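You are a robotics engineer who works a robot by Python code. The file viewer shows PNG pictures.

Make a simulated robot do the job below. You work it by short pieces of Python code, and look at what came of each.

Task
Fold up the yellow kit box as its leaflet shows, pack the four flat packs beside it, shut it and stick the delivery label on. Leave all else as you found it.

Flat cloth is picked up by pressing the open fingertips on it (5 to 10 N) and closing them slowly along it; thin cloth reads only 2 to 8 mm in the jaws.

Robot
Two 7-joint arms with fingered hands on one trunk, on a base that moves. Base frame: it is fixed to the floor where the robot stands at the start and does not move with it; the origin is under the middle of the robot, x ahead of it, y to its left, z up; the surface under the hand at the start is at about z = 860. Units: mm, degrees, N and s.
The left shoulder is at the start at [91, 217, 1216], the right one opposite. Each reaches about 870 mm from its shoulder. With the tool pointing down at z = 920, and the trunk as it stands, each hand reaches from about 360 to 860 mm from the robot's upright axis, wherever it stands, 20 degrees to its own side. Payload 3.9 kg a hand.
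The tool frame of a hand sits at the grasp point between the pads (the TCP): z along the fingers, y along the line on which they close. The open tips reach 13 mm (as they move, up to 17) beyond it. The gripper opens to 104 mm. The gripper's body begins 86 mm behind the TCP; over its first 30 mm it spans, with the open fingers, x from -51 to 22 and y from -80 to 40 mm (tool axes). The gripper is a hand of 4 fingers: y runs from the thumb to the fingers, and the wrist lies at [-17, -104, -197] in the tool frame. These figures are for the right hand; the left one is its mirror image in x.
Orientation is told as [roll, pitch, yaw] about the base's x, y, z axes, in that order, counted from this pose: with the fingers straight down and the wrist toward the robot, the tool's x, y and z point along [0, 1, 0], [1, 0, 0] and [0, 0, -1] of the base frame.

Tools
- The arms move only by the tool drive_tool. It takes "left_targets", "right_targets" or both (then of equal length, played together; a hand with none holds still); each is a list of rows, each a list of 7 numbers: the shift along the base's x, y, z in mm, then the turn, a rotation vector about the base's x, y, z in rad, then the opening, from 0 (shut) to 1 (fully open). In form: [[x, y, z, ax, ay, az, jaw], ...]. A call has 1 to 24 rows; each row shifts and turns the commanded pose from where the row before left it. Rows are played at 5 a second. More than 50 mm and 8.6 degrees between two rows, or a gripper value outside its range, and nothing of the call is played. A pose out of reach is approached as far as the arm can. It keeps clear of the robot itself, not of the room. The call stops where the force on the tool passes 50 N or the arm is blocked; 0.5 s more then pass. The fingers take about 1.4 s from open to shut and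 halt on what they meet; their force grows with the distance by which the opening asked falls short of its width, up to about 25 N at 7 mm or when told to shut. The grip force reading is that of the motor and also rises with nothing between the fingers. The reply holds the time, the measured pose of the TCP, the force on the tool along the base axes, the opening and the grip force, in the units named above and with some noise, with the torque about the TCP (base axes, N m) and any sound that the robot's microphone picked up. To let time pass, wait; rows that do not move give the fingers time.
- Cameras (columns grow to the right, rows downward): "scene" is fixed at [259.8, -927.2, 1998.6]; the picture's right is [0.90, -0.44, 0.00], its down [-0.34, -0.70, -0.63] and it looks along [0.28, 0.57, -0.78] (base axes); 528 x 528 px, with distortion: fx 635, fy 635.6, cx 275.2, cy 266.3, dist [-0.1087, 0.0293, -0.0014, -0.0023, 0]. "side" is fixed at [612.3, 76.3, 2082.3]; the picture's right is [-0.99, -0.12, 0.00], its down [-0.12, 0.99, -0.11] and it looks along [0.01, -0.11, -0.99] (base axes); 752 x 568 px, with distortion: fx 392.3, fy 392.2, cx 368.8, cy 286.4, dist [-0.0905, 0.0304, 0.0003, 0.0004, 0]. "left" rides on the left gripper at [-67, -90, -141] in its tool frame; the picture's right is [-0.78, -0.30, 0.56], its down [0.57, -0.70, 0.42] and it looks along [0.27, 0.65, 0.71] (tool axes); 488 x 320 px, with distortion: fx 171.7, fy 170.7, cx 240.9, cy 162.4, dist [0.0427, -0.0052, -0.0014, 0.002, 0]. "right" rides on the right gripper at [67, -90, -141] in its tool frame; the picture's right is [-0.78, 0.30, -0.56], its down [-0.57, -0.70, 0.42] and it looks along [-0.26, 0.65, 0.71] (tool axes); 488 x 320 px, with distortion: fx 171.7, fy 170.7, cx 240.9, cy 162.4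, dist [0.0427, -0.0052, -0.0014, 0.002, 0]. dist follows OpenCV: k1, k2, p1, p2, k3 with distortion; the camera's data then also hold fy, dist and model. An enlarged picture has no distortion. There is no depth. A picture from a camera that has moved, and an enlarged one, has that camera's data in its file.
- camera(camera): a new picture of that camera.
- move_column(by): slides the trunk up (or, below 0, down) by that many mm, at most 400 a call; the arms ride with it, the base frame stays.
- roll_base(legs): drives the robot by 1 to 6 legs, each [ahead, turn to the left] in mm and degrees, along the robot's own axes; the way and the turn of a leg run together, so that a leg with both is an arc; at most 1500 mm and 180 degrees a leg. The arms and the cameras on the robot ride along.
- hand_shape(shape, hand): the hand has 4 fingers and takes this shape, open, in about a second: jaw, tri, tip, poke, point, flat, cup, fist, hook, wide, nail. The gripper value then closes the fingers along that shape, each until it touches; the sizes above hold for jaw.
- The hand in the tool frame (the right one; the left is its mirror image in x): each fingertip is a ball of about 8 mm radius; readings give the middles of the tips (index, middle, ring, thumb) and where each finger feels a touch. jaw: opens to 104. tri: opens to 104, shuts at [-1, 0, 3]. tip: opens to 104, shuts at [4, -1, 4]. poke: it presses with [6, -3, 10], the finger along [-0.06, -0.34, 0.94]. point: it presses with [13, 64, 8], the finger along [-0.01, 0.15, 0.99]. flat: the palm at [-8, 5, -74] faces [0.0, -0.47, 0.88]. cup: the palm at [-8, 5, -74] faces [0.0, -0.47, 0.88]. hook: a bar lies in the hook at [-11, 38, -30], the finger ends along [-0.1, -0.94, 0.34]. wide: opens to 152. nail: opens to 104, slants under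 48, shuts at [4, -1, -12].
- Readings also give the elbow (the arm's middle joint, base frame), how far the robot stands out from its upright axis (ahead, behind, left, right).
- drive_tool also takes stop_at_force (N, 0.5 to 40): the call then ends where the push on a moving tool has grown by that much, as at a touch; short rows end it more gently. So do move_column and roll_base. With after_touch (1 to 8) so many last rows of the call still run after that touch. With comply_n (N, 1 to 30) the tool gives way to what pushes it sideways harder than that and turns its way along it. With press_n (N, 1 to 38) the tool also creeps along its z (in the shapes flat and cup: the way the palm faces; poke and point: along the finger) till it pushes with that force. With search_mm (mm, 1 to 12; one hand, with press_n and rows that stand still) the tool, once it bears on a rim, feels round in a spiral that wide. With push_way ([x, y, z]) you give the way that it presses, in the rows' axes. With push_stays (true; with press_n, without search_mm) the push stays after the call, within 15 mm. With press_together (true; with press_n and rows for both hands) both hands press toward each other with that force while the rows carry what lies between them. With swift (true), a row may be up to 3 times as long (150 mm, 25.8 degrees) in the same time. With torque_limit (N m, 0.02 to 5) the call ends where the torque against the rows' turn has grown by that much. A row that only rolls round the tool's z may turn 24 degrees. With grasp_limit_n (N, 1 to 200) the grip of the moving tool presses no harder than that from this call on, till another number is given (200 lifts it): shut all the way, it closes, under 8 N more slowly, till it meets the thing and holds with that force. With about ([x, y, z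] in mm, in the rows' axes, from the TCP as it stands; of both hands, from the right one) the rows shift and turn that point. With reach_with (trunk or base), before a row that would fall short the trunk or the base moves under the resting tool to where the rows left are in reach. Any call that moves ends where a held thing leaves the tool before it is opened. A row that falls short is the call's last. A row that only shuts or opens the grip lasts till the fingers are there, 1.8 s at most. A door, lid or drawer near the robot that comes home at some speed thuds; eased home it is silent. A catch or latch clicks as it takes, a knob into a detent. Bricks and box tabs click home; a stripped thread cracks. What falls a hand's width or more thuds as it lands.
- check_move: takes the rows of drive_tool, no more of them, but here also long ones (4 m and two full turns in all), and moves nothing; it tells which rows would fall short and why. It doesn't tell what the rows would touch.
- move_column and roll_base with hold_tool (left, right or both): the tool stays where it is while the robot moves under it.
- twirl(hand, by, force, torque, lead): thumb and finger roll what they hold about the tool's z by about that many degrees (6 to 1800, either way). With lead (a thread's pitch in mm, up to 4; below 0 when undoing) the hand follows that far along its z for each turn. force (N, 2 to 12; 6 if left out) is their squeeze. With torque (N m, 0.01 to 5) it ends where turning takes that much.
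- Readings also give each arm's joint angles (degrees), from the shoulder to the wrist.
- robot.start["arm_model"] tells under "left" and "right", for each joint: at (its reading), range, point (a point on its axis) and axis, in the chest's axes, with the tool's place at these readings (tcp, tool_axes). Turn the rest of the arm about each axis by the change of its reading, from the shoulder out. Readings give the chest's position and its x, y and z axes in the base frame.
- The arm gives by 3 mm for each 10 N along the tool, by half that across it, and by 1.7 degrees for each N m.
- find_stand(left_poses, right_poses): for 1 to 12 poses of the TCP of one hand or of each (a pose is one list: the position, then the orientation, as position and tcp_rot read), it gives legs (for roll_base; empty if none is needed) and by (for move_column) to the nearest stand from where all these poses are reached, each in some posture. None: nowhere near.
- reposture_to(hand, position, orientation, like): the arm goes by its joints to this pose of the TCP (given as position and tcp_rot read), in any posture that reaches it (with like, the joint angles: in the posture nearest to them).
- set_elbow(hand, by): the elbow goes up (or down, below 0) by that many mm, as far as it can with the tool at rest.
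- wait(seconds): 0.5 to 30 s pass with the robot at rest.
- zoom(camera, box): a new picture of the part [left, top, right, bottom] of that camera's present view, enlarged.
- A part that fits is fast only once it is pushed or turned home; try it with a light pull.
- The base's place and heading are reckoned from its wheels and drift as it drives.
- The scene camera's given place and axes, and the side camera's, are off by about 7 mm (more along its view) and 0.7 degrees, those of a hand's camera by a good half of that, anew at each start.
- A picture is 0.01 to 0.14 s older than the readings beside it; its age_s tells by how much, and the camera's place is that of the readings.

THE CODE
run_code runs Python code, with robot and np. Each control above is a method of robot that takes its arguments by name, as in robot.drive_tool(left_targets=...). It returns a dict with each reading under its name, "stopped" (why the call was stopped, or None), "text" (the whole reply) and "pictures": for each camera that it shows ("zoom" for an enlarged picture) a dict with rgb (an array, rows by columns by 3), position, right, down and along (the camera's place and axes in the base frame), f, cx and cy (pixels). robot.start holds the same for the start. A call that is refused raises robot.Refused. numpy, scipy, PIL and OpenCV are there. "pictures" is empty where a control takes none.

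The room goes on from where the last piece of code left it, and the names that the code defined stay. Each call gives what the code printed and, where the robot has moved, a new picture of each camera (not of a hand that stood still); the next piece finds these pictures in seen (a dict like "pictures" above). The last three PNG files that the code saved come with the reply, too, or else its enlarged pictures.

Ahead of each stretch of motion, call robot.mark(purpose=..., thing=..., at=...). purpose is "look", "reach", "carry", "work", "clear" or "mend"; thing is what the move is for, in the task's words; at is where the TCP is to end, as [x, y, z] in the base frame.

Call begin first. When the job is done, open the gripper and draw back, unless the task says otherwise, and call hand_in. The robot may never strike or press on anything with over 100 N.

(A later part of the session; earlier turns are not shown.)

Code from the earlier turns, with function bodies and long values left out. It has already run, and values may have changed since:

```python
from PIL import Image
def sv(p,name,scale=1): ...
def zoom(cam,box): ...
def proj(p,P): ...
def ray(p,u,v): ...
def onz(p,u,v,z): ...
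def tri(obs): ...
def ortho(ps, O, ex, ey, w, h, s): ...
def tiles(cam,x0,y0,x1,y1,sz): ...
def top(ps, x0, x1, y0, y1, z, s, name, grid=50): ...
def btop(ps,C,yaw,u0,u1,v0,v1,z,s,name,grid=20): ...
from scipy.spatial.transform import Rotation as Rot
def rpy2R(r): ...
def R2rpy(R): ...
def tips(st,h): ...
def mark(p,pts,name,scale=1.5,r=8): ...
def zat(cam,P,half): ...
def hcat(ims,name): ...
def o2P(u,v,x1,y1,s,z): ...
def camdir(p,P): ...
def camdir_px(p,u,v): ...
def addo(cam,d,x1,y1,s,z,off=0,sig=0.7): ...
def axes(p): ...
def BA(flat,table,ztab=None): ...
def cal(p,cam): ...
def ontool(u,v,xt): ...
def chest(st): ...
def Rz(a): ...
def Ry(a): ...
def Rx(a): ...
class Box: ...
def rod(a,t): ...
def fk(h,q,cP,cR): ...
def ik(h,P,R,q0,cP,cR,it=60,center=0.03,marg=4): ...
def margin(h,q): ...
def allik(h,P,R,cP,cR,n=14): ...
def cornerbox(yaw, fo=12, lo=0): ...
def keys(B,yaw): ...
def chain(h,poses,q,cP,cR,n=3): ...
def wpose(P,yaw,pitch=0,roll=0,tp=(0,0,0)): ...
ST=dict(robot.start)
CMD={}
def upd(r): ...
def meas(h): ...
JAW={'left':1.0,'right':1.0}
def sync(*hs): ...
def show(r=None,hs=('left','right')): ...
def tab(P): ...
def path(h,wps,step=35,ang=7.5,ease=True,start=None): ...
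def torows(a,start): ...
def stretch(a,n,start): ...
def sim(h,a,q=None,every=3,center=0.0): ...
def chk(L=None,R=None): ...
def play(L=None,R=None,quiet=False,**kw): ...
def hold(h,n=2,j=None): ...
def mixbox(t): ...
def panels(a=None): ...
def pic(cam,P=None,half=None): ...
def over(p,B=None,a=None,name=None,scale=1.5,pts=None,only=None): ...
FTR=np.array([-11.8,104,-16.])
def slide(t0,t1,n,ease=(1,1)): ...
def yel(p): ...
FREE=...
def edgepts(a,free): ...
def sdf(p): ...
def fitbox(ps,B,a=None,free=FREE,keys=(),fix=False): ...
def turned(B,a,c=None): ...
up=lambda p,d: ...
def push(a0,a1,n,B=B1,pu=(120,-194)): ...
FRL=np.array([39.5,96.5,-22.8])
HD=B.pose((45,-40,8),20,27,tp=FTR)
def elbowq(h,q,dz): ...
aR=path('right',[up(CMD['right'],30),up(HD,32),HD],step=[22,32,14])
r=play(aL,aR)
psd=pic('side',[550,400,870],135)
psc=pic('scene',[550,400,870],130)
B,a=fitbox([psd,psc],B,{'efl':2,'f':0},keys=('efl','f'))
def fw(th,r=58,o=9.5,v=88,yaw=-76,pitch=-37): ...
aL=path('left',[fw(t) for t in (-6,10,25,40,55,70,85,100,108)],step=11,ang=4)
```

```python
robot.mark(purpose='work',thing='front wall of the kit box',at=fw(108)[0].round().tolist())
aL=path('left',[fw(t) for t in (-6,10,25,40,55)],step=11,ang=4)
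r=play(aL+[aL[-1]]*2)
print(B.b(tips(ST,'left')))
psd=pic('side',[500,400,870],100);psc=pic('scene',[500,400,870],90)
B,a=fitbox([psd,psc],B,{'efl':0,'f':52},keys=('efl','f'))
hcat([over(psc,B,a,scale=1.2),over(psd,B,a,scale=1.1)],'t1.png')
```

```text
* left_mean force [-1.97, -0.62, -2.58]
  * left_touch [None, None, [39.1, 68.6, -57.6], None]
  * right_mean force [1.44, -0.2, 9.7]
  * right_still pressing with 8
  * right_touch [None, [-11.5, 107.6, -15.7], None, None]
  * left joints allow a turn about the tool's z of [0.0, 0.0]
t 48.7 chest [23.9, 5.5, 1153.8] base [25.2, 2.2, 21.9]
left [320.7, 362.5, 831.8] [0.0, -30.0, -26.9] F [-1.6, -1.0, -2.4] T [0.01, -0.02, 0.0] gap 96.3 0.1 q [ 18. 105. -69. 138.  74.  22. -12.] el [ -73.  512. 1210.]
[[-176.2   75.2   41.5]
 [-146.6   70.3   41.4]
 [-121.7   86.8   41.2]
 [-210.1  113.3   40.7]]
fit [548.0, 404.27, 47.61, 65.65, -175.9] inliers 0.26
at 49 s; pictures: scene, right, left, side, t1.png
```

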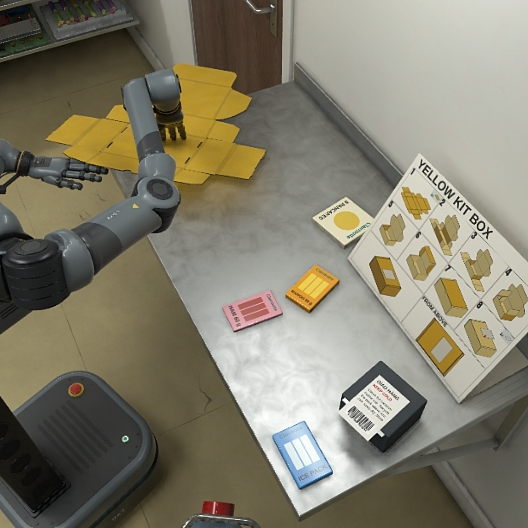

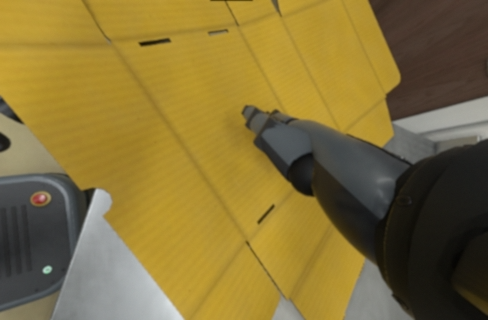

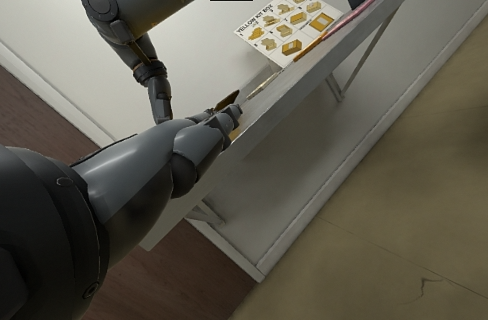

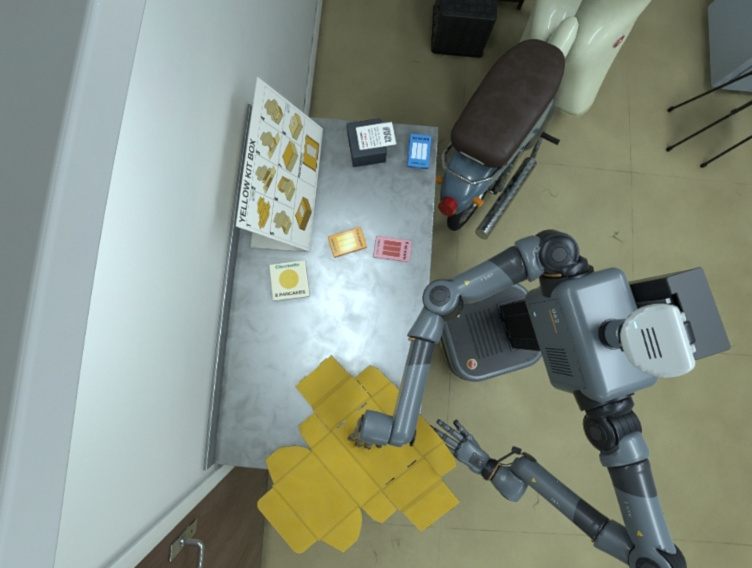

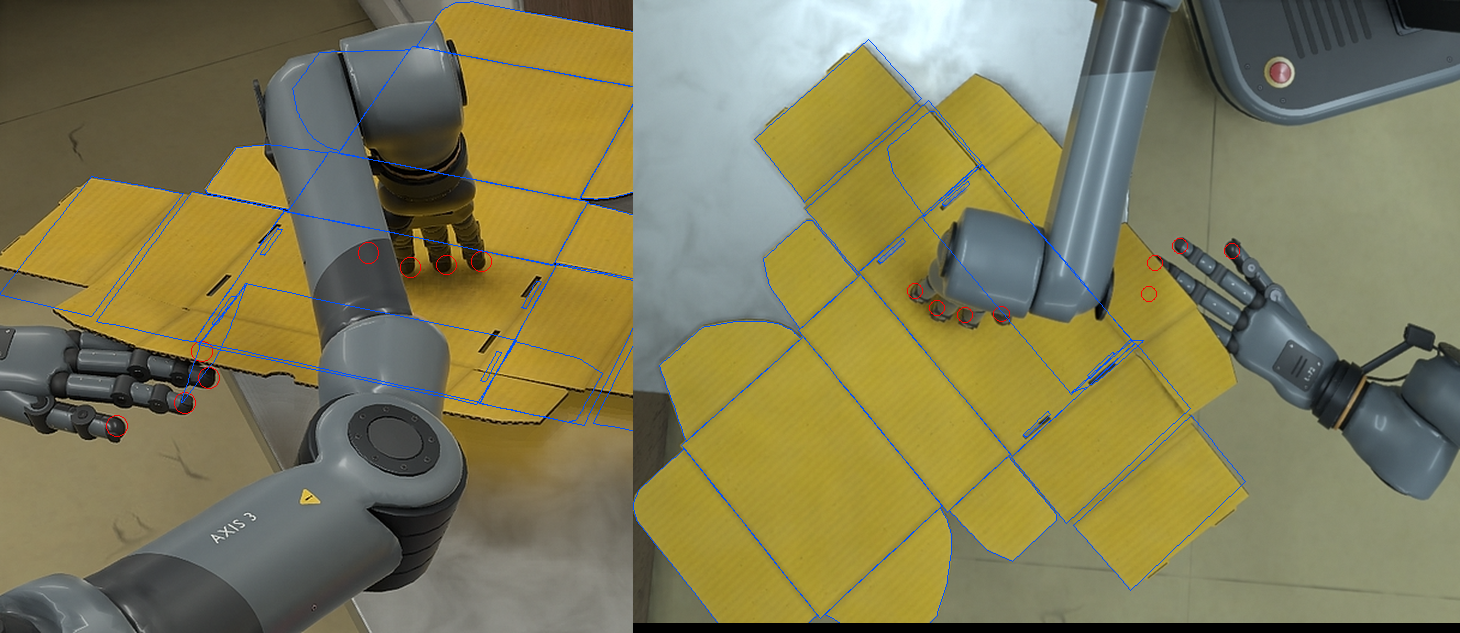

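```python
robot.mark(purpose='work',thing='base of the kit box',at=HD[0].round().tolist())
r=play(None,hold('right',6),press_n=19,push_way=[0,0,-1],push_stays=True)
print(ST['left_contact_force'],B.b(tips(ST,'left')),B.b(tips(ST,'right')))
psd=pic('side',[500,400,870],100);psc=pic('scene',[500,400,870],90)
FB={k:v for k,v in FREE.items() if k not in('f','efl','efr')}
B,_=fitbox([psd,psc],B,free=FB);a={'f':55}
hcat([over(psc,B,a,scale=1.2),over(psd,B,a,scale=1.1)],'t1.png')
```

```text
dev right [1.3 3.6 4.2] 3.7
  * left_mean force [-0.91, -0.49, -3.77]
  * left_touch [None, None, [39.6, 73.2, -62.5], None]
  * right_mean force [1.44, 0.08, 14.99]
  * right_still pressing with 19
  * right_touch [None, [-11.3, 106.4, -14.4], None, None]
  * right joints allow a turn about the tool's z of [70.0, -20.0]
t 50.4 chest [23.4, 5.1, 1152.6] base [25.2, 2.2, 21.9]
right [561.6, 315.6, 898.4] [-0.2, 23.3, 69.6] F [0.3, 0.7, 14.6] T [1.52, -0.77, -0.1] gap 95.9 0.0 q [ 74.  11. -56.  62.  64. -83.  12.] el [ 434.  -30. 1092.]
[-2.4, -0.7, -2.6] [[-183.9   67.3   40.4]
 [-153.7   64.8   40.8]
 [-129.6   80.8   42.6]
 [-218.9  104.4   39.7]] [[ 27.2 -18.9  23.3]
 [ 45.9 -40.3  15.9]
 [ 49.8 -69.4  23.3]
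 [ -7.3  -4.3  59.6]]
fit [548.26, 404.16, 47.7] inliers 0.34
at 50 s; pictures: scene, side, t1.png
```

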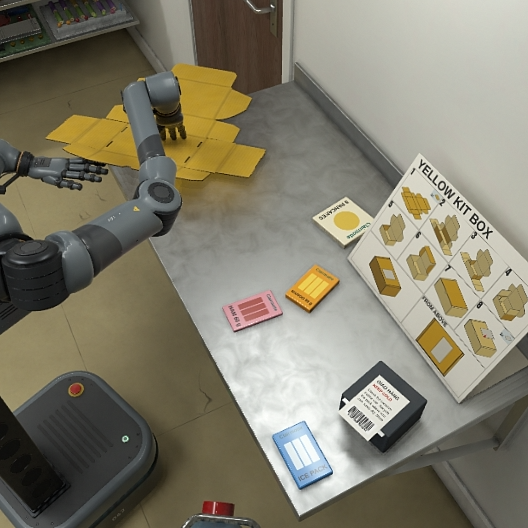

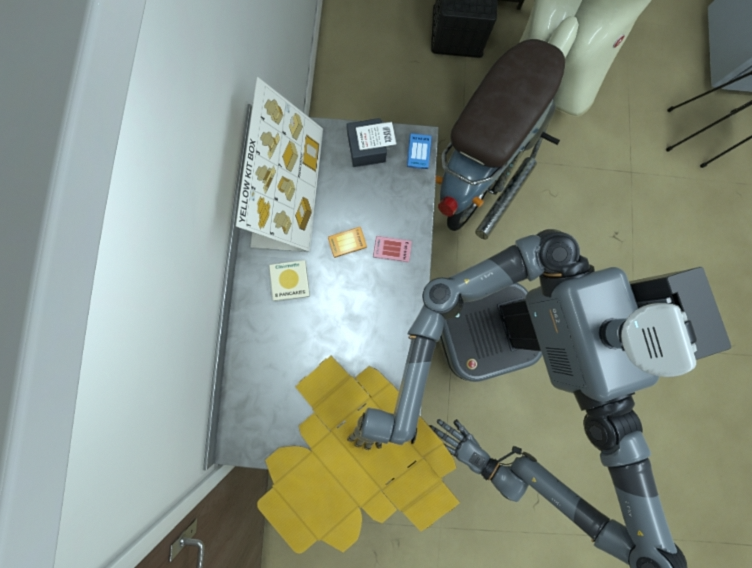

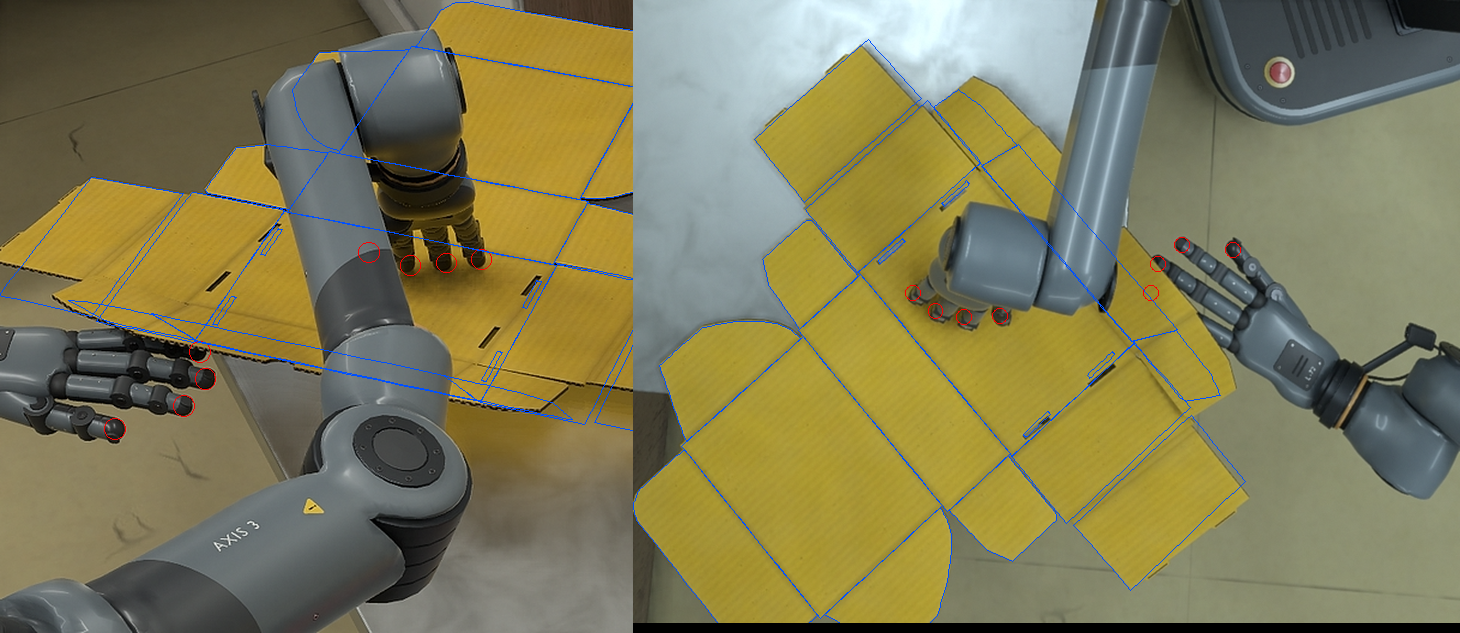

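```python
robot.mark(purpose='mend',thing='base of the kit box',at=B.pose((12,-25,8),15,32,tp=FTR)[0].round().tolist())
aL=path('left',[fw(t) for t in (35,12,-12)],step=16,ang=5)
r=play(aL,quiet=True)
print(ST['right_contact_force'],B.b(tips(ST,'right')))
psd=pic('side',[550,400,870],135);psc=pic('scene',[550,400,870],130)
B,a=fitbox([psd,psc],B,{'efl':0,'f':2},keys=('efl','f'))
hcat([over(psc,B,a,scale=1.2),over(psd,B,a,scale=1.1)],'t1.png')
```

```text
[-0.4, -0.2, 16.8] [[ 27.2 -17.3  17.4]
 [ 45.5 -39.3   9.3]
 [ 50.  -67.8  17.4]
 [ -7.5  -3.   53.6]]
fit [548.7, 404.98, 47.23, 1.21, -0.18] inliers 0.37
at 53 s; pictures: scene, right, left, side, t1.png
```

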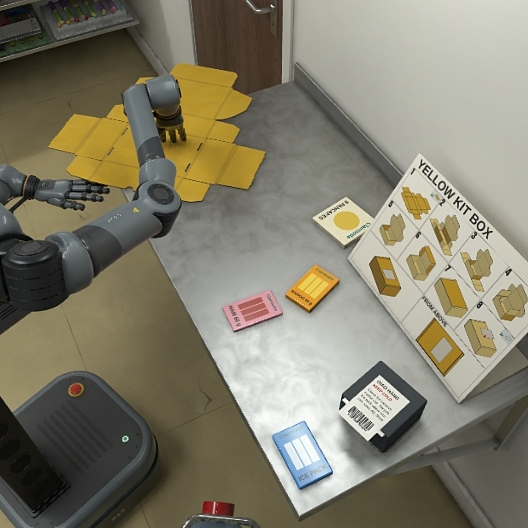

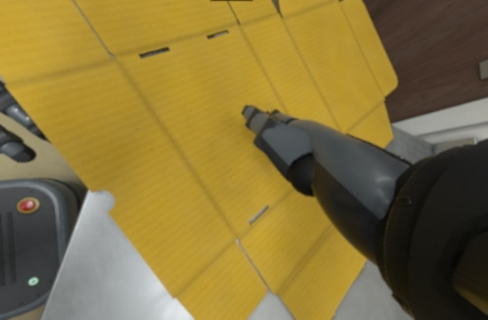

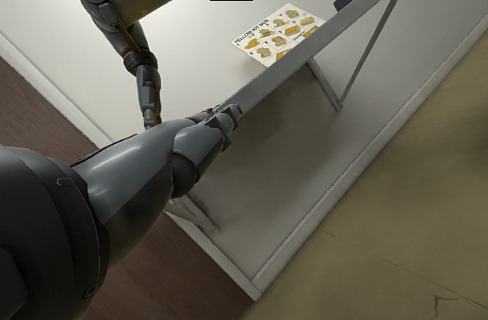

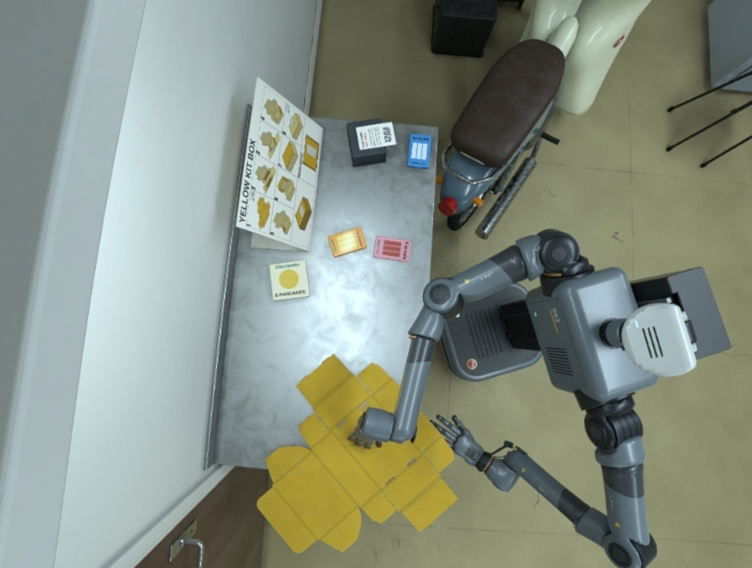

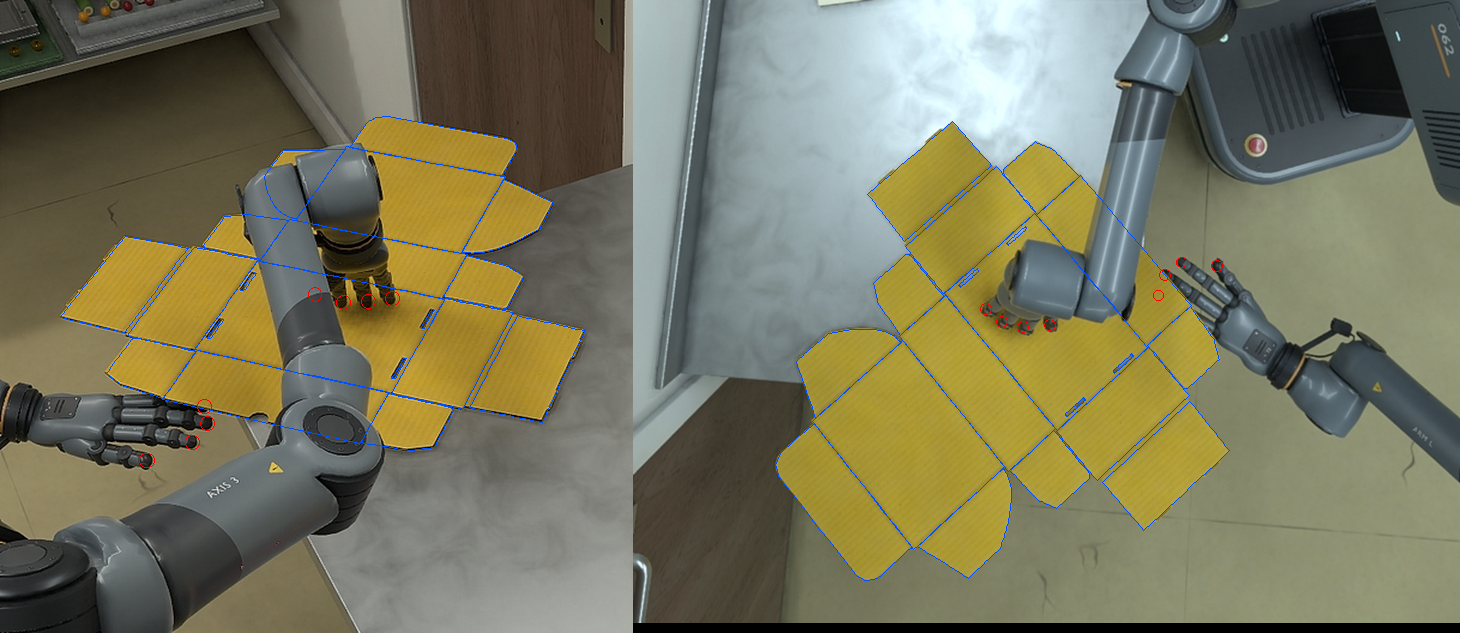

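```python
def lift(h,d,n=2,**kw):
    P,R=CMD[h];r=play(*((lambda a:(a,None) if h=='left' else (None,a))([(P+np.array(d)*(i+1)/n,R,JAW[h]) for i in range(n)])),quiet=True,**kw);sync(h);return r
lift('right',[-4,-4,28])
print(B.b(tips(ST,'right')))
HD=B.pose((2,-22,7),15,35,tp=FTR)
play(None,path('right',[up(HD,16),HD],step=[25,12]),quiet=True)
play(None,hold('right',8),press_n=22,push_way=[0,0,-1],push_stays=True)
print(B.b(tips(ST,'right')))
def fw(th,r=64,o=9.5,v=88,yaw=-74,pitch=-38):
    t=np.radians(th);return B.pose((-82-r*np.cos(t)-o*np.sin(t),v,1.5+r*np.sin(t)-o*np.cos(t)),yaw,pitch+8*min(1,max(th,0)/90),tp=FRL)
robot.mark(purpose='work',thing='front wall of the kit box',at=fw(110)[0].round().tolist())
aL=path('left',[fw(t) for t in (0,15,30,45)],step=10,ang=4)
r=play(aL+[aL[-1]]*2)
print(B.b(tips(ST,'left')),B.b(tips(ST,'right')))
psd=pic('side',[500,400,870],100);psc=pic('scene',[500,400,870],90)
B,_=fitbox([psd,psc],B,free=FB);a={'f':45}
hcat([over(psc,B,a,scale=1.2),over(psd,B,a,scale=1.1)],'t1.png')
```

```text
dev right [ -1.1  -2.6 -13. ] 0.5
[[ 15.8 -19.7  28.6]
 [ 25.4 -44.7  15.8]
 [ 39.  -69.9  28. ]
 [-16.6  -5.   66.7]]
  dev right [-0.3  0.3 -4.4] 3.2
  * left_mean force [0.11, -0.1, -0.05]
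  * right_mean force [-2.61, -6.05, 16.59]
  * right_still pressing with 22
  * right_touch [None, [-10.1, 113.0, -17.4], None, None]
  * right joints allow a turn about the tool's z of [60.0, -30.0]
t 57.3 chest [23.1, 2.0, 1152.2] base [25.2, 2.2, 21.9]
right [511.5, 313.8, 908.1] [-0.6, 31.8, 61.9] F [-3.1, -7.5, 18.8] T [1.37, -0.98, -0.12] gap 95.9 0.1 q [ 78.   8. -61.  63.  68. -91.  25.] el [ 428.  -11. 1103.]
[[ -6.3   4.6  18.8]
 [  9.2 -19.4  11.1]
 [  9.9 -48.4  18.9]
 [-33.3  24.9  58.5]]
  dev left [ 1.9 -0.4 -2.4] 1.4
  * left_mean force [-1.86, -0.33, -4.95]
  * left_touch [None, None, [43.0, 90.5, -41.3], None]
  * right_mean force [-0.83, -1.84, 20.32]
  * right_still pressing with 22
  * right_touch [None, [-10.1, 115.3, -21.2], None, None]
  * left joints allow a turn about the tool's z of [250.0, -30.0]
t 59.8 chest [22.3, 3.7, 1150.6] base [25.2, 2.2, 21.9]
left [317.2, 361.0, 823.8] [-0.2, -32.6, -26.6] F [-2.2, 0.0, -5.3] T [-0.02, 0.15, -0.02] gap 96.3 0.0 q [ 14. 103. -68. 136.  69.  26. -10.] el [ -74.  514. 1196.]
[[-187.    70.5   36.7]
 [-156.8   68.3   37.5]
 [-132.4   84.6   36.8]
 [-222.4  107.2   33.9]] [[ -2.6   5.5  15.5]
 [ 15.6 -17.4   8.8]
 [ 13.8 -47.4  15.5]
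 [-30.4  25.5  54.8]]
fit [548.77, 408.84, 45.56] inliers 0.37
at 60 s; pictures: scene, right, left, side, t1.png
```

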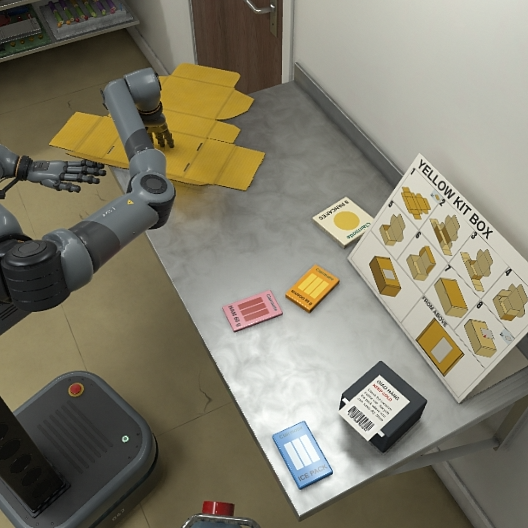

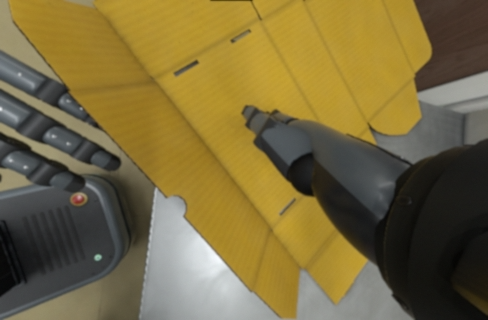

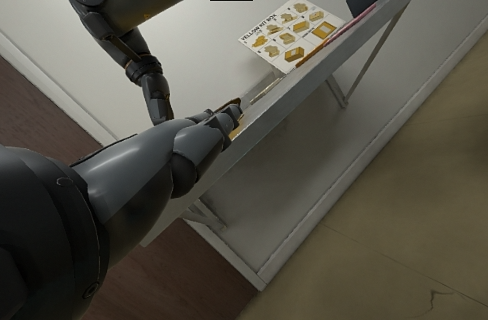

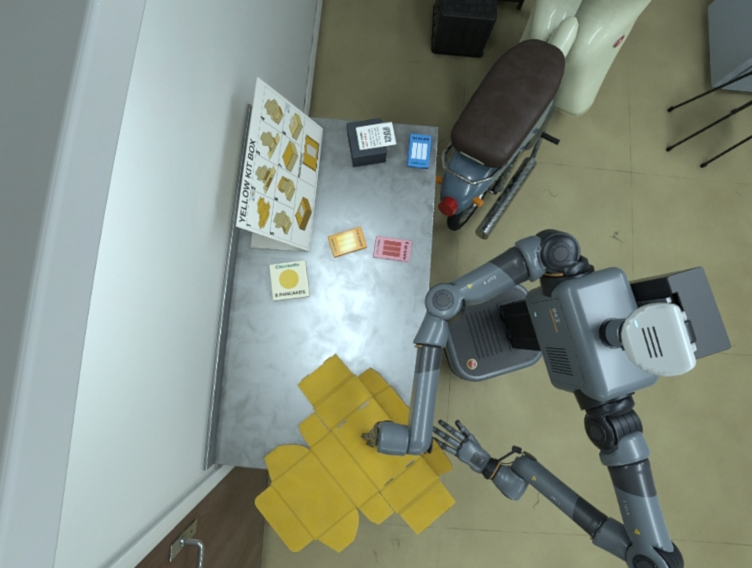

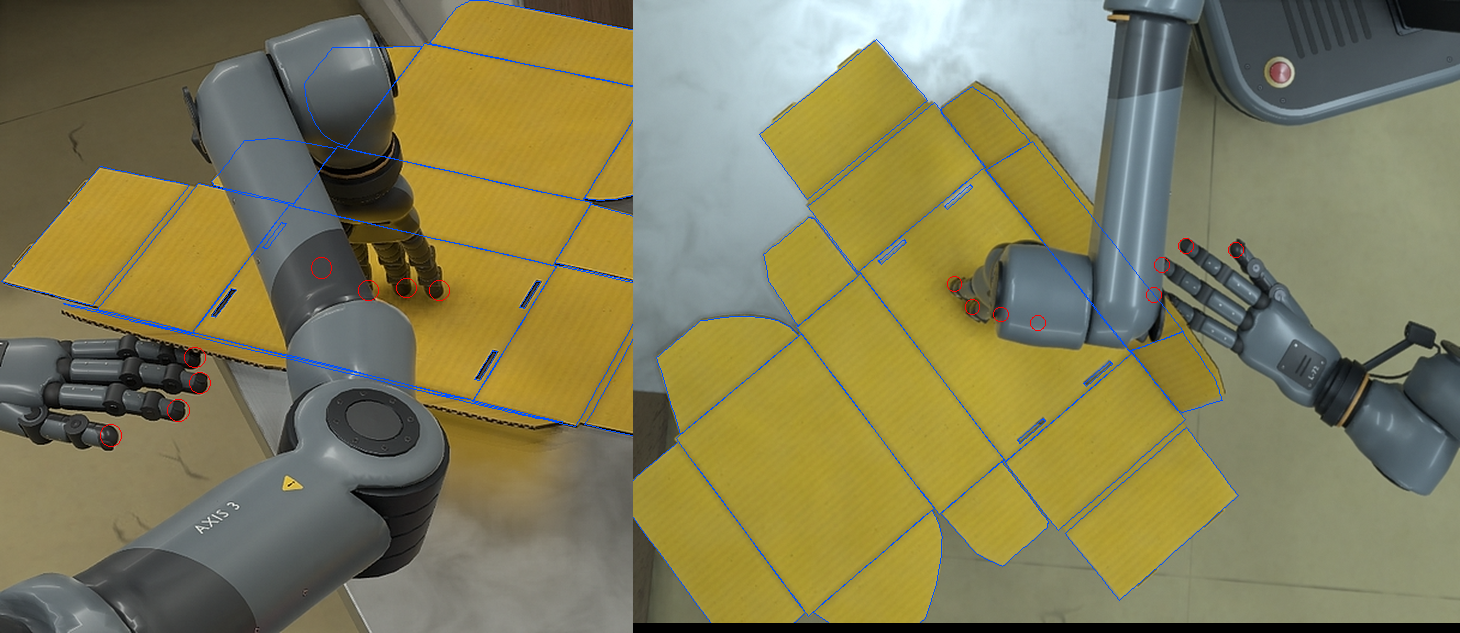

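```python
aL=path('left',[fw(t,v=v) for t,v in ((58,78),(72,62),(86,48),(100,38),(116,34))],step=13,ang=4)
r=play(aL+[aL[-1]]*2)
print(B.b(tips(ST,'left')),B.b(tips(ST,'right')))
psd=pic('side',[500,400,870],100);psc=pic('scene',[500,400,870],90)
B,_=fitbox([psd,psc],B,free=FB);a={'f':108}
hcat([over(psc,B,a,scale=1.2),over(psd,B,a,scale=1.1),over(pic('right'),B,a,scale=1.4)],'t1.png')
```

```text
* left_mean force [-3.95, -2.15, 2.73]
  * left_touch [None, None, [42.8, 101.3, -22.5], None]
  * right_mean force [3.38, 4.3, 20.72]
  * right_still pressing with 22
  * right_touch [None, [-9.2, 111.7, -18.1], None, [31.7, 21.2, -57.4]]
  * left joints allow a turn about the tool's z of [280.0, 0.0]
t 62.6 chest [22.1, 4.1, 1150.6] base [25.2, 2.2, 21.9]
left [400.2, 388.5, 855.9] [1.3, -30.1, -30.0] F [-3.2, -1.4, 4.0] T [0.16, -0.54, -0.13] gap 96.3 0.0 q [ 29.  96. -69. 126.  50.  15.  16.] el [ -43.  523. 1173.]
[[-118.    18.8   65.4]
 [ -87.8   16.1   66.4]
 [ -63.1   32.    66.7]
 [-152.7   56.3   64. ]] [[ -2.9   4.7  17.5]
 [ 12.2 -18.8   9. ]
 [ 15.  -47.7  17.6]
 [-31.1  22.5  57.2]]
fit [548.73, 409.0, 45.44] inliers 0.37
at 63 s; pictures: scene, left, side
```

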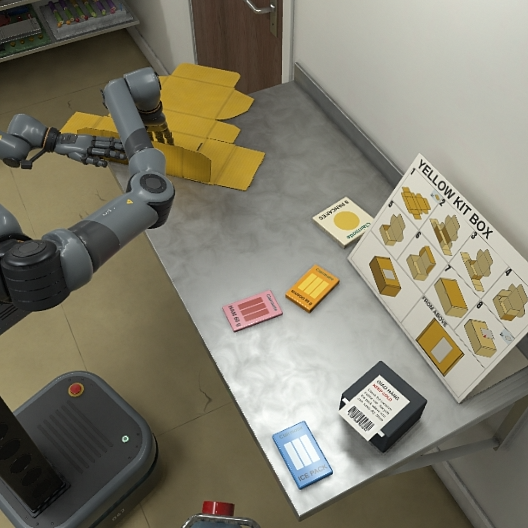

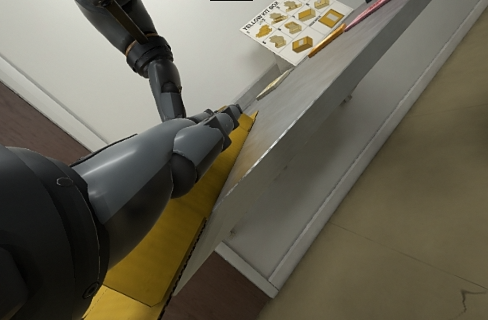

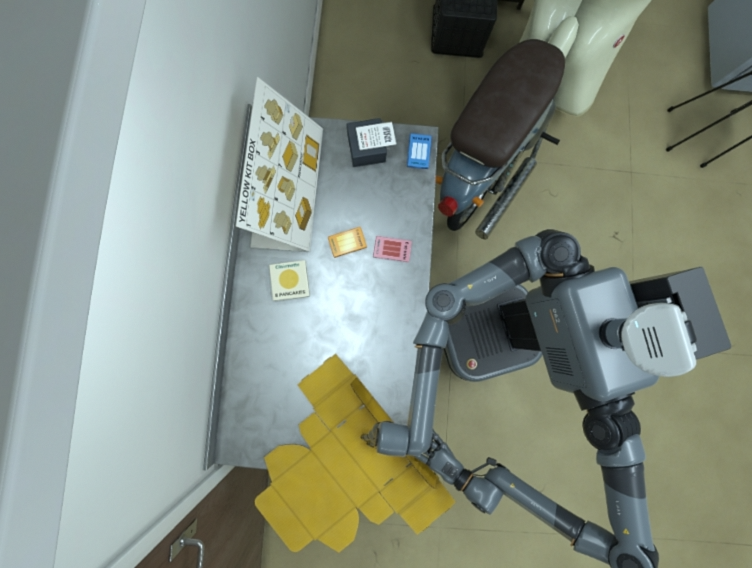

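```python
from IPython.display import display
def views(B,a,P,name='t1.png',hsc=90,hsd=100,hand=None,only=None):
    ims=[over(pic('scene',P,hsc),B,a,scale=1.2,only=only),over(pic('side',P,hsd),B,a,scale=1.1,only=only)]
    if hand: ims.append(over(pic(hand),B,a,scale=1.4,only=only))
    hcat(ims,name)
views(B,{'f':112},[520,380,900],'t2.png',hand='right')
aL=path('left',[fw(t,v=v) for t,v in ((100,40),(84,55),(66,75))],step=18,ang=4)
robot.mark(purpose='clear',thing='front wall of the kit box',at=aL[-1][0].round().tolist())
r=play(aL)
print(B.b(tips(ST,'left')))
views(B,{'f':90},[520,380,900],'t3.png',hand='right')
```

```text
Traceback (most recent call last):
  File "code39", line 2, in <module>
    from IPython.display import display
ModuleNotFoundError: No module named 'IPython'
at 63 s; pictures: none, as the robot has not moved
```

```python
def views(B,a,P,name='t1.png',hsc=90,hsd=100,hand=None,only=None):
    ims=[over(pic('scene',P,hsc),B,a,scale=1.2,only=only),over(pic('side',P,hsd),B,a,scale=1.1,only=only)]
    if hand: ims.append(over(pic(hand),B,a,scale=1.4,only=only))
    hcat(ims,name)
views(B,{'f':112},[520,380,900],'t2.png',hand='right')
aL=path('left',[fw(t,v=v) for t,v in ((100,40),(84,55),(66,75))],step=18,ang=4)
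robot.mark(purpose='clear',thing='front wall of the kit box',at=aL[-1][0].round().tolist())
r=play(aL)
print(B.b(tips(ST,'left')))
views(B,{'f':90},[520,380,900],'t3.png',hand='right')
```

```text
* left_touch [None, None, [43.5, 100.6, -29.7], None]
  * right_still pressing with 22
  * right_touch [None, [-9.7, 111.6, -17.0], None, None]
  * left joints allow a turn about the tool's z of [270.0, 0.0]
t 64.2 chest [22.6, 3.9, 1151.2] base [25.2, 2.2, 21.9]
left [334.4, 377.5, 842.4] [0.0, -31.2, -29.0] F [-0.5, -1.1, 0.0] T [0.05, -0.02, -0.03] gap 96.3 0.0 q [ 18. 105. -67. 133.  58.  23.   3.] el [ -70.  513. 1205.]
[[-170.7   59.3   53.5]
 [-140.8   56.    55. ]
 [-116.    72.9   53.8]
 [-205.8   96.4   51.8]]
at 64 s; pictures: scene, left, side
```

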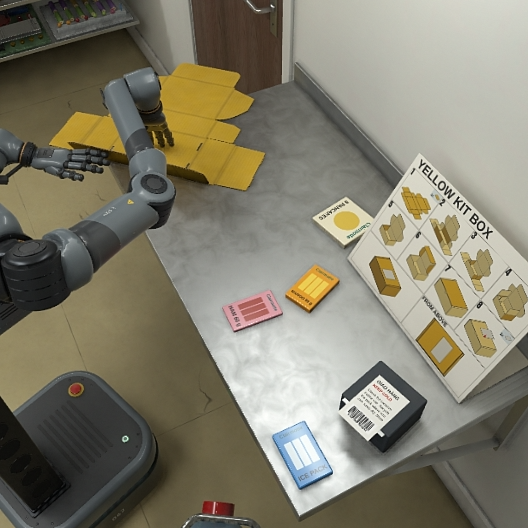

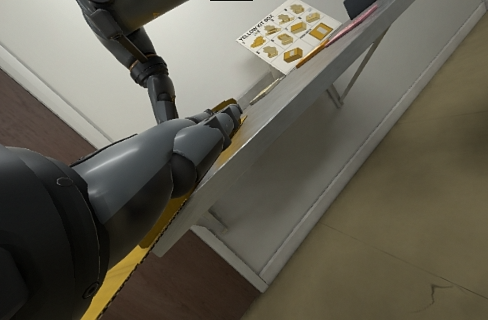

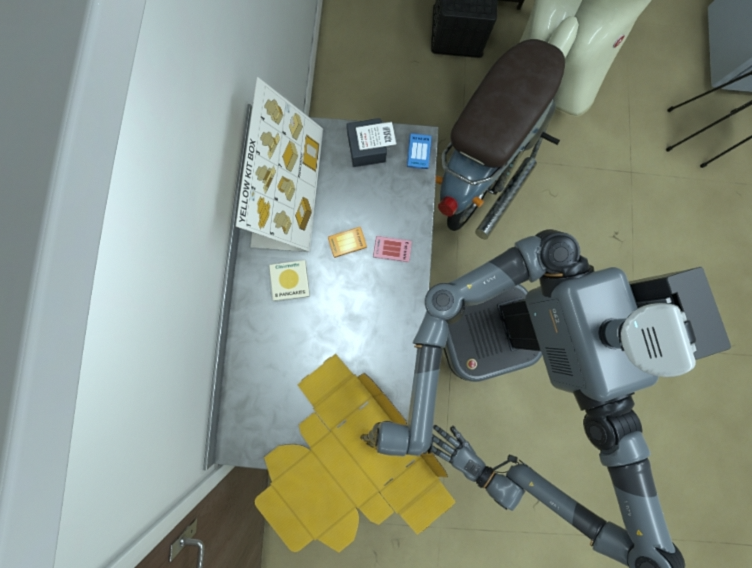

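```python
def hcat(ims,name):
    W=sum(i.width for i in ims);H=max(i.height for i in ims);o=Image.new('RGB',(W,H));x=0
    for i in ims:o.paste(i,(x,0));x+=i.width
    if W>1800:o=o.resize((1800,int(H*1800/W)),Image.LANCZOS)
    o.save(name)
hcat([Image.open('t2.png')],'t1.png')
views(B,{'f':64},[520,380,900],'t3.png',hand='right')
r=upd(robot.wait(seconds=0.5));print(r.get('left_mean force'),r.get('left_touch'))
```

```text
[-0.58, -0.17, -0.13] [None, None, [44.6, 104.8, -22.4], None]
at 65 s; pictures: scene, side, t1.png, t3.png
```

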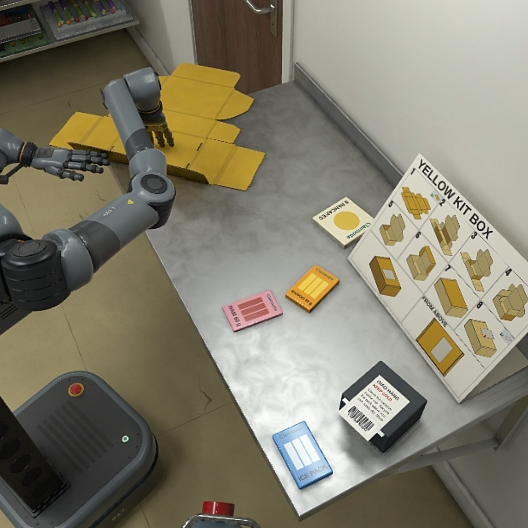

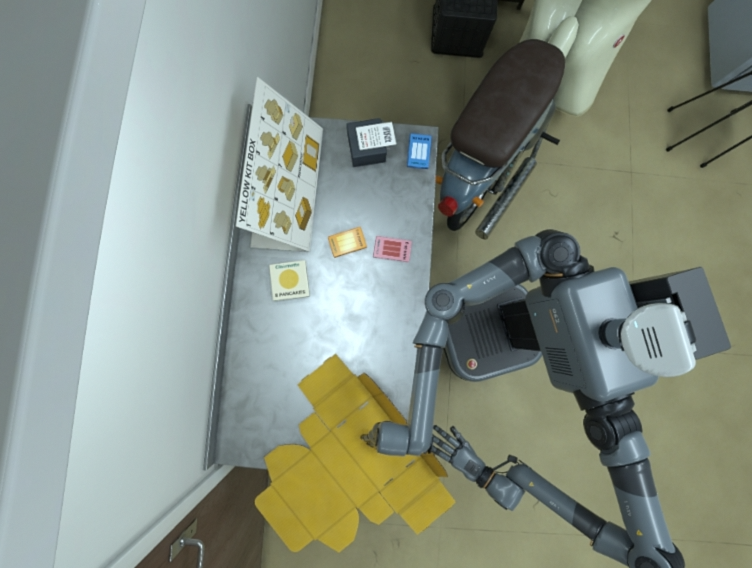

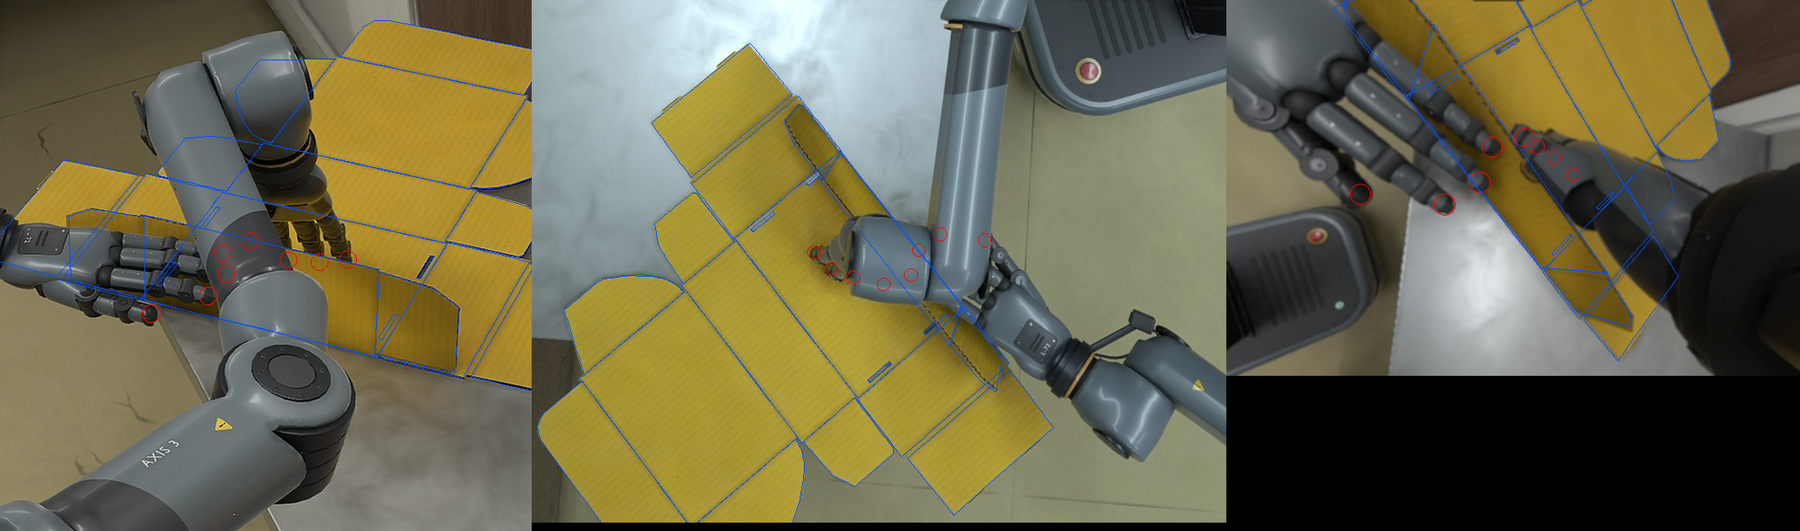

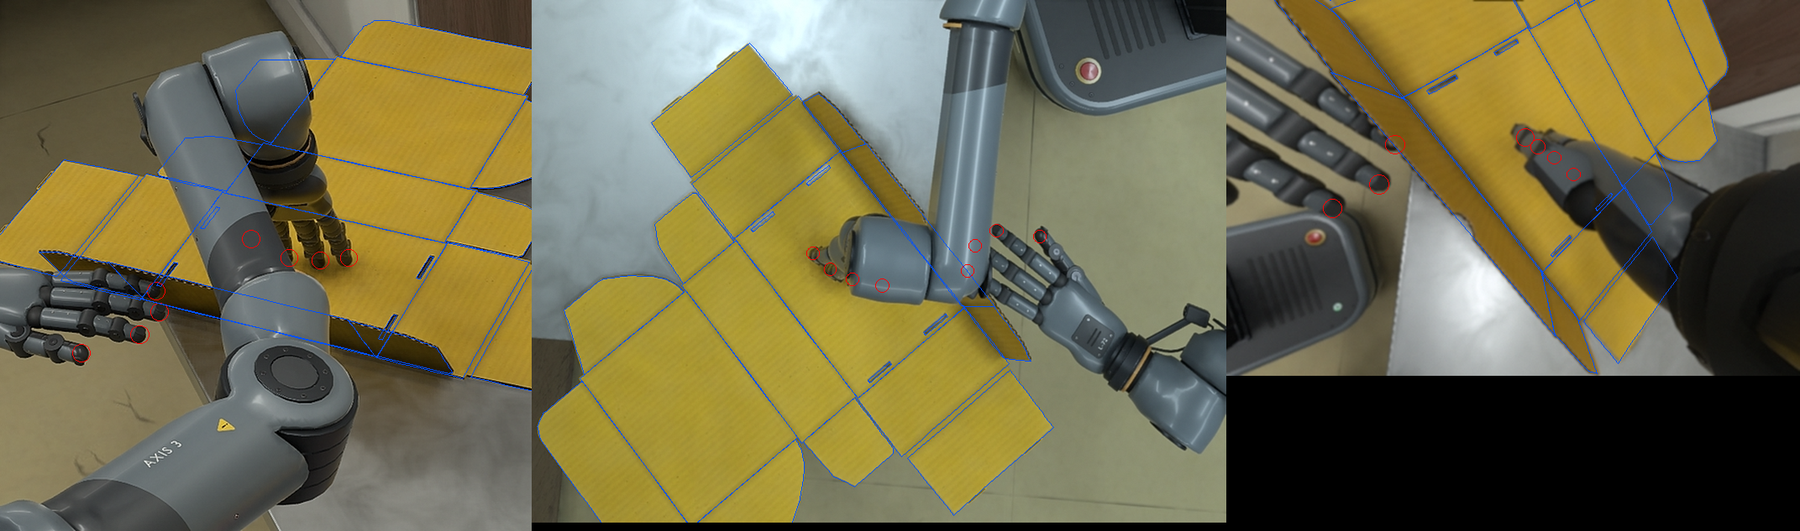

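```python
def hop(h,target,rise=30,press=None,n=8,mid=None,other=None):
    """lift off a pressed spot, go over, come down (one flowing path), then press"""
    P,R=meas(h);F=ST[h+'_contact_force'];T=np.array(ST[h+'_torque'])
    # commanded pose = measured less the arm's give
    Rc=Rot.from_rotvec(-np.radians(1.7)*T).as_matrix()@R;ft=R.T@np.array(F);CMD[h]=(P-R@(ft*[.15,.15,.3]),Rc)
    wp=[(CMD[h][0]+[0,0,rise],Rc)]+(mid or [])+[up(target,20)]
    a=path(h,wp,step=[20]+[35]*(len(wp)-1),ease=False)
    play(*((a,other) if h=='left' else (other,a)),quiet=True);sync(h)
    a=path(h,[target],step=12)
    play(*((a,None) if h=='left' else (None,a)),quiet=True)
    if press: return play(*((hold(h,n),None) if h=='left' else (None,hold(h,n))),press_n=press,push_way=[0,0,-1],push_stays=True)
HD=B.pose((46,-28,5),15,35,tp=FTR)
robot.mark(purpose='reach',thing='base of the kit box',at=HD[0].round().tolist())
hop('right',HD,press=20)
print(B.b(tips(ST,'right')))
def fw(th,r=64,o=9.5,v=88,yaw=-74,pitch=-30):
    t=np.radians(th);return B.pose((-82-r*np.cos(t)-o*np.sin(t),v,1.5+r*np.sin(t)-o*np.cos(t)),yaw,pitch+10*np.clip((th-90)/60,0,1),tp=FRL)
aL=path('left',[fw(t,v=v,r=rr) for t,v,rr in ((80,62,64),(96,48,64),(112,40,63),(128,38,62),(142,38,61),(156,38,60))],step=13,ang=4)
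robot.mark(purpose='work',thing='front wall of the kit box',at=aL[-1][0].round().tolist())
r=play(aL+[aL[-1]]*3)
print(B.b(tips(ST,'left')),B.b(tips(ST,'right')))
views(B,{'f':150},[520,380,900],'t1.png',hand='right')
```

```text
dev right [-6.2 -7.8 -6.7] 1.1
  dev right [-6.1 -8.8 12.3] 1.0
  dev right [  5.3   5.9 -12.4] 1.8
  * left_mean force [-0.35, -0.02, -0.05]
  * right_mean force [-2.89, -3.54, 12.99]
  * right_still pressing with 20
  * right_touch [None, [-9.9, 113.9, -20.4], None, None]
  * right joints allow a turn about the tool's z of [20.0, 0.0]
t 68.7 chest [22.1, 4.0, 1154.2] base [25.2, 2.2, 21.9]
right [543.3, 343.0, 910.4] [-0.5, 33.2, 60.2] F [-2.7, -4.5, 15.2] T [1.13, -0.79, -0.03] gap 95.9 0.1 q [ 93.  -9. -71.  21.  86. -83.   8.] el [ 363.   72. 1152.]
[[ 34.2  -3.4  18.8]
 [ 50.8 -27.1  11.8]
 [ 50.5 -56.3  18.8]
 [  8.7  15.9  59.6]]
  dev left [ 2.2 -1.3  2.5] 1.4
  * left_mean force [-4.98, -2.66, 5.18]
  * left_touch [None, None, [41.8, 100.2, -24.9], None]
  * right_mean force [0.87, 0.05, 11.43]
  * right_still pressing with 20
  * right_touch [None, [-9.2, 113.3, -21.3], None, None]
  * left joints allow a turn about the tool's z of [150.0, 0.0]
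t 71.6 chest [22.8, 3.7, 1152.8] base [25.2, 2.2, 21.9]
left [410.4, 417.2, 841.7] [1.2, -20.2, -29.7] F [-3.8, -3.5, 5.2] T [0.14, -0.66, -0.31] gap 96.3 0.1 q [ 49.  94. -89. 117.  23.  13.  45.] el [ -18.  530. 1180.]
[[ -87.3   21.    38. ]
 [ -57.3   17.6   37.9]
 [ -32.4   32.3   44.2]
 [-122.2   57.8   44.4]] [[ 34.6  -1.5  16.4]
 [ 52.4 -25.2   9.6]
 [ 50.9 -54.4  16.4]
 [  9.   17.8  57.1]]
at 72 s; pictures: scene, right, left, side, t1.png
```

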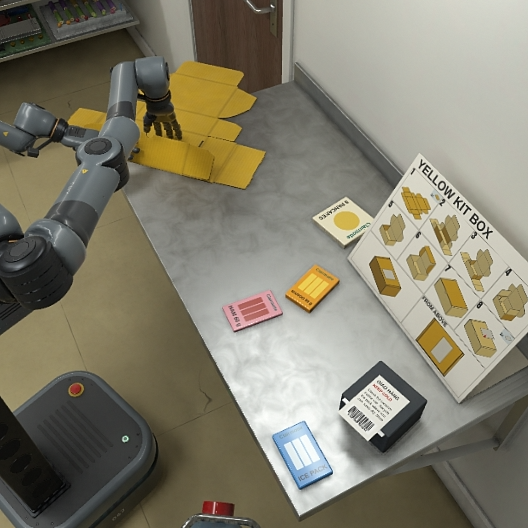

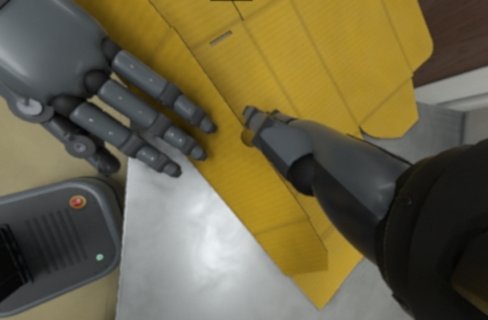

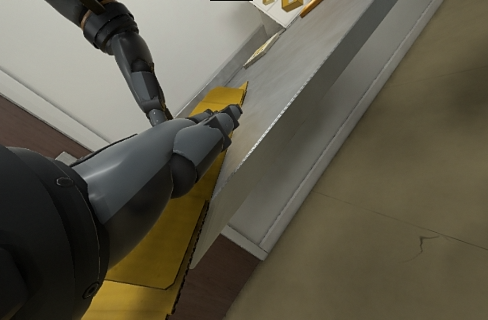

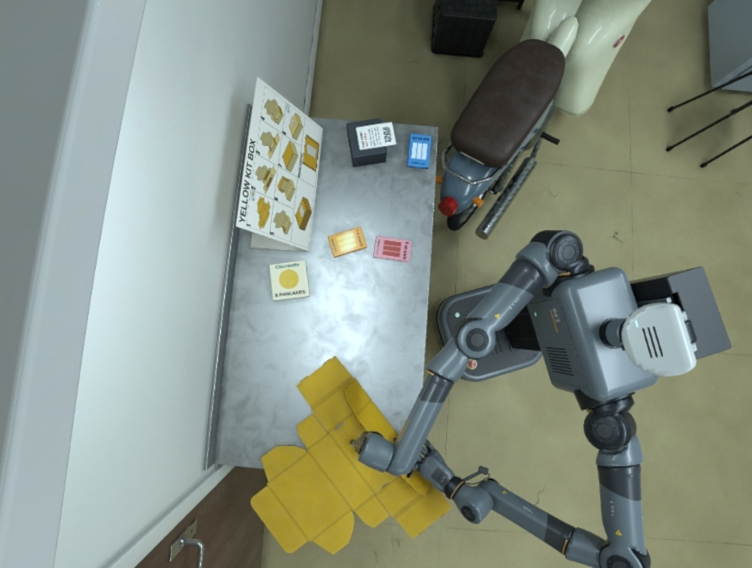

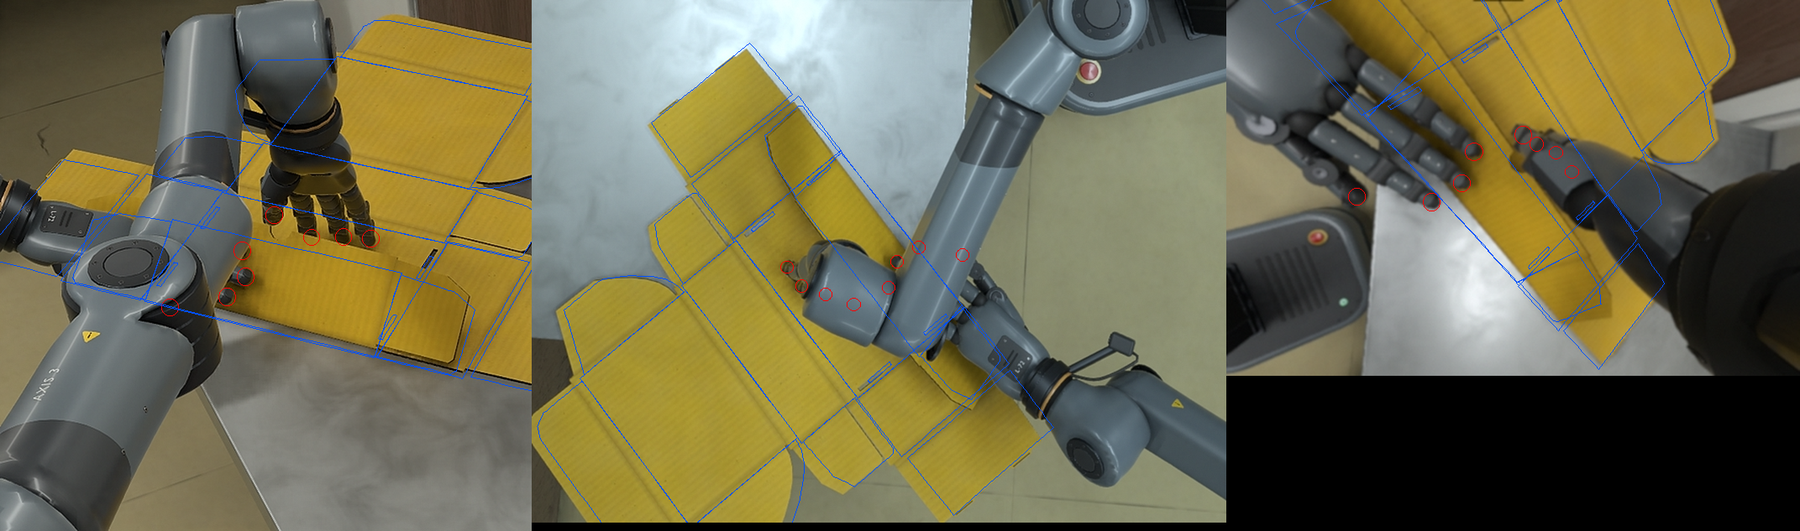

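```python
FB={'tuck':[1,2,3,4,5,6,7],'ebl':[1,2,3,4],'ebr':[1,2,3,4],'dl':[2,3,4,5,6],'dr':[2,3,4,5,6],'il':[1,3],'ir':[1,3]}
psd=pic('side',[560,420,870],135);psc=pic('scene',[560,420,870],130)
B,_=fitbox([psd,psc],Box(553,416,43.5),free=FB)
tl=B.b(tips(ST,'left'))[2];print(tl,180-np.degrees(np.arctan2(tl[2]-1.5,tl[0]+82))+np.degrees(np.arcsin(8.5/np.hypot(tl[2]-1.5,tl[0]+82))))
hcat([over(pic('scene',B.w((-60,-130,30)),45),B,{'f':142},scale=1.1),over(pic('right'),B,{'f':142},scale=1.8)],'t1.png')
```

```text
fit [556.92, 418.52, 44.2] inliers 0.34
[-45.6  30.5  44.2] 139.1466630786048
at 72 s; pictures: t1.png
```

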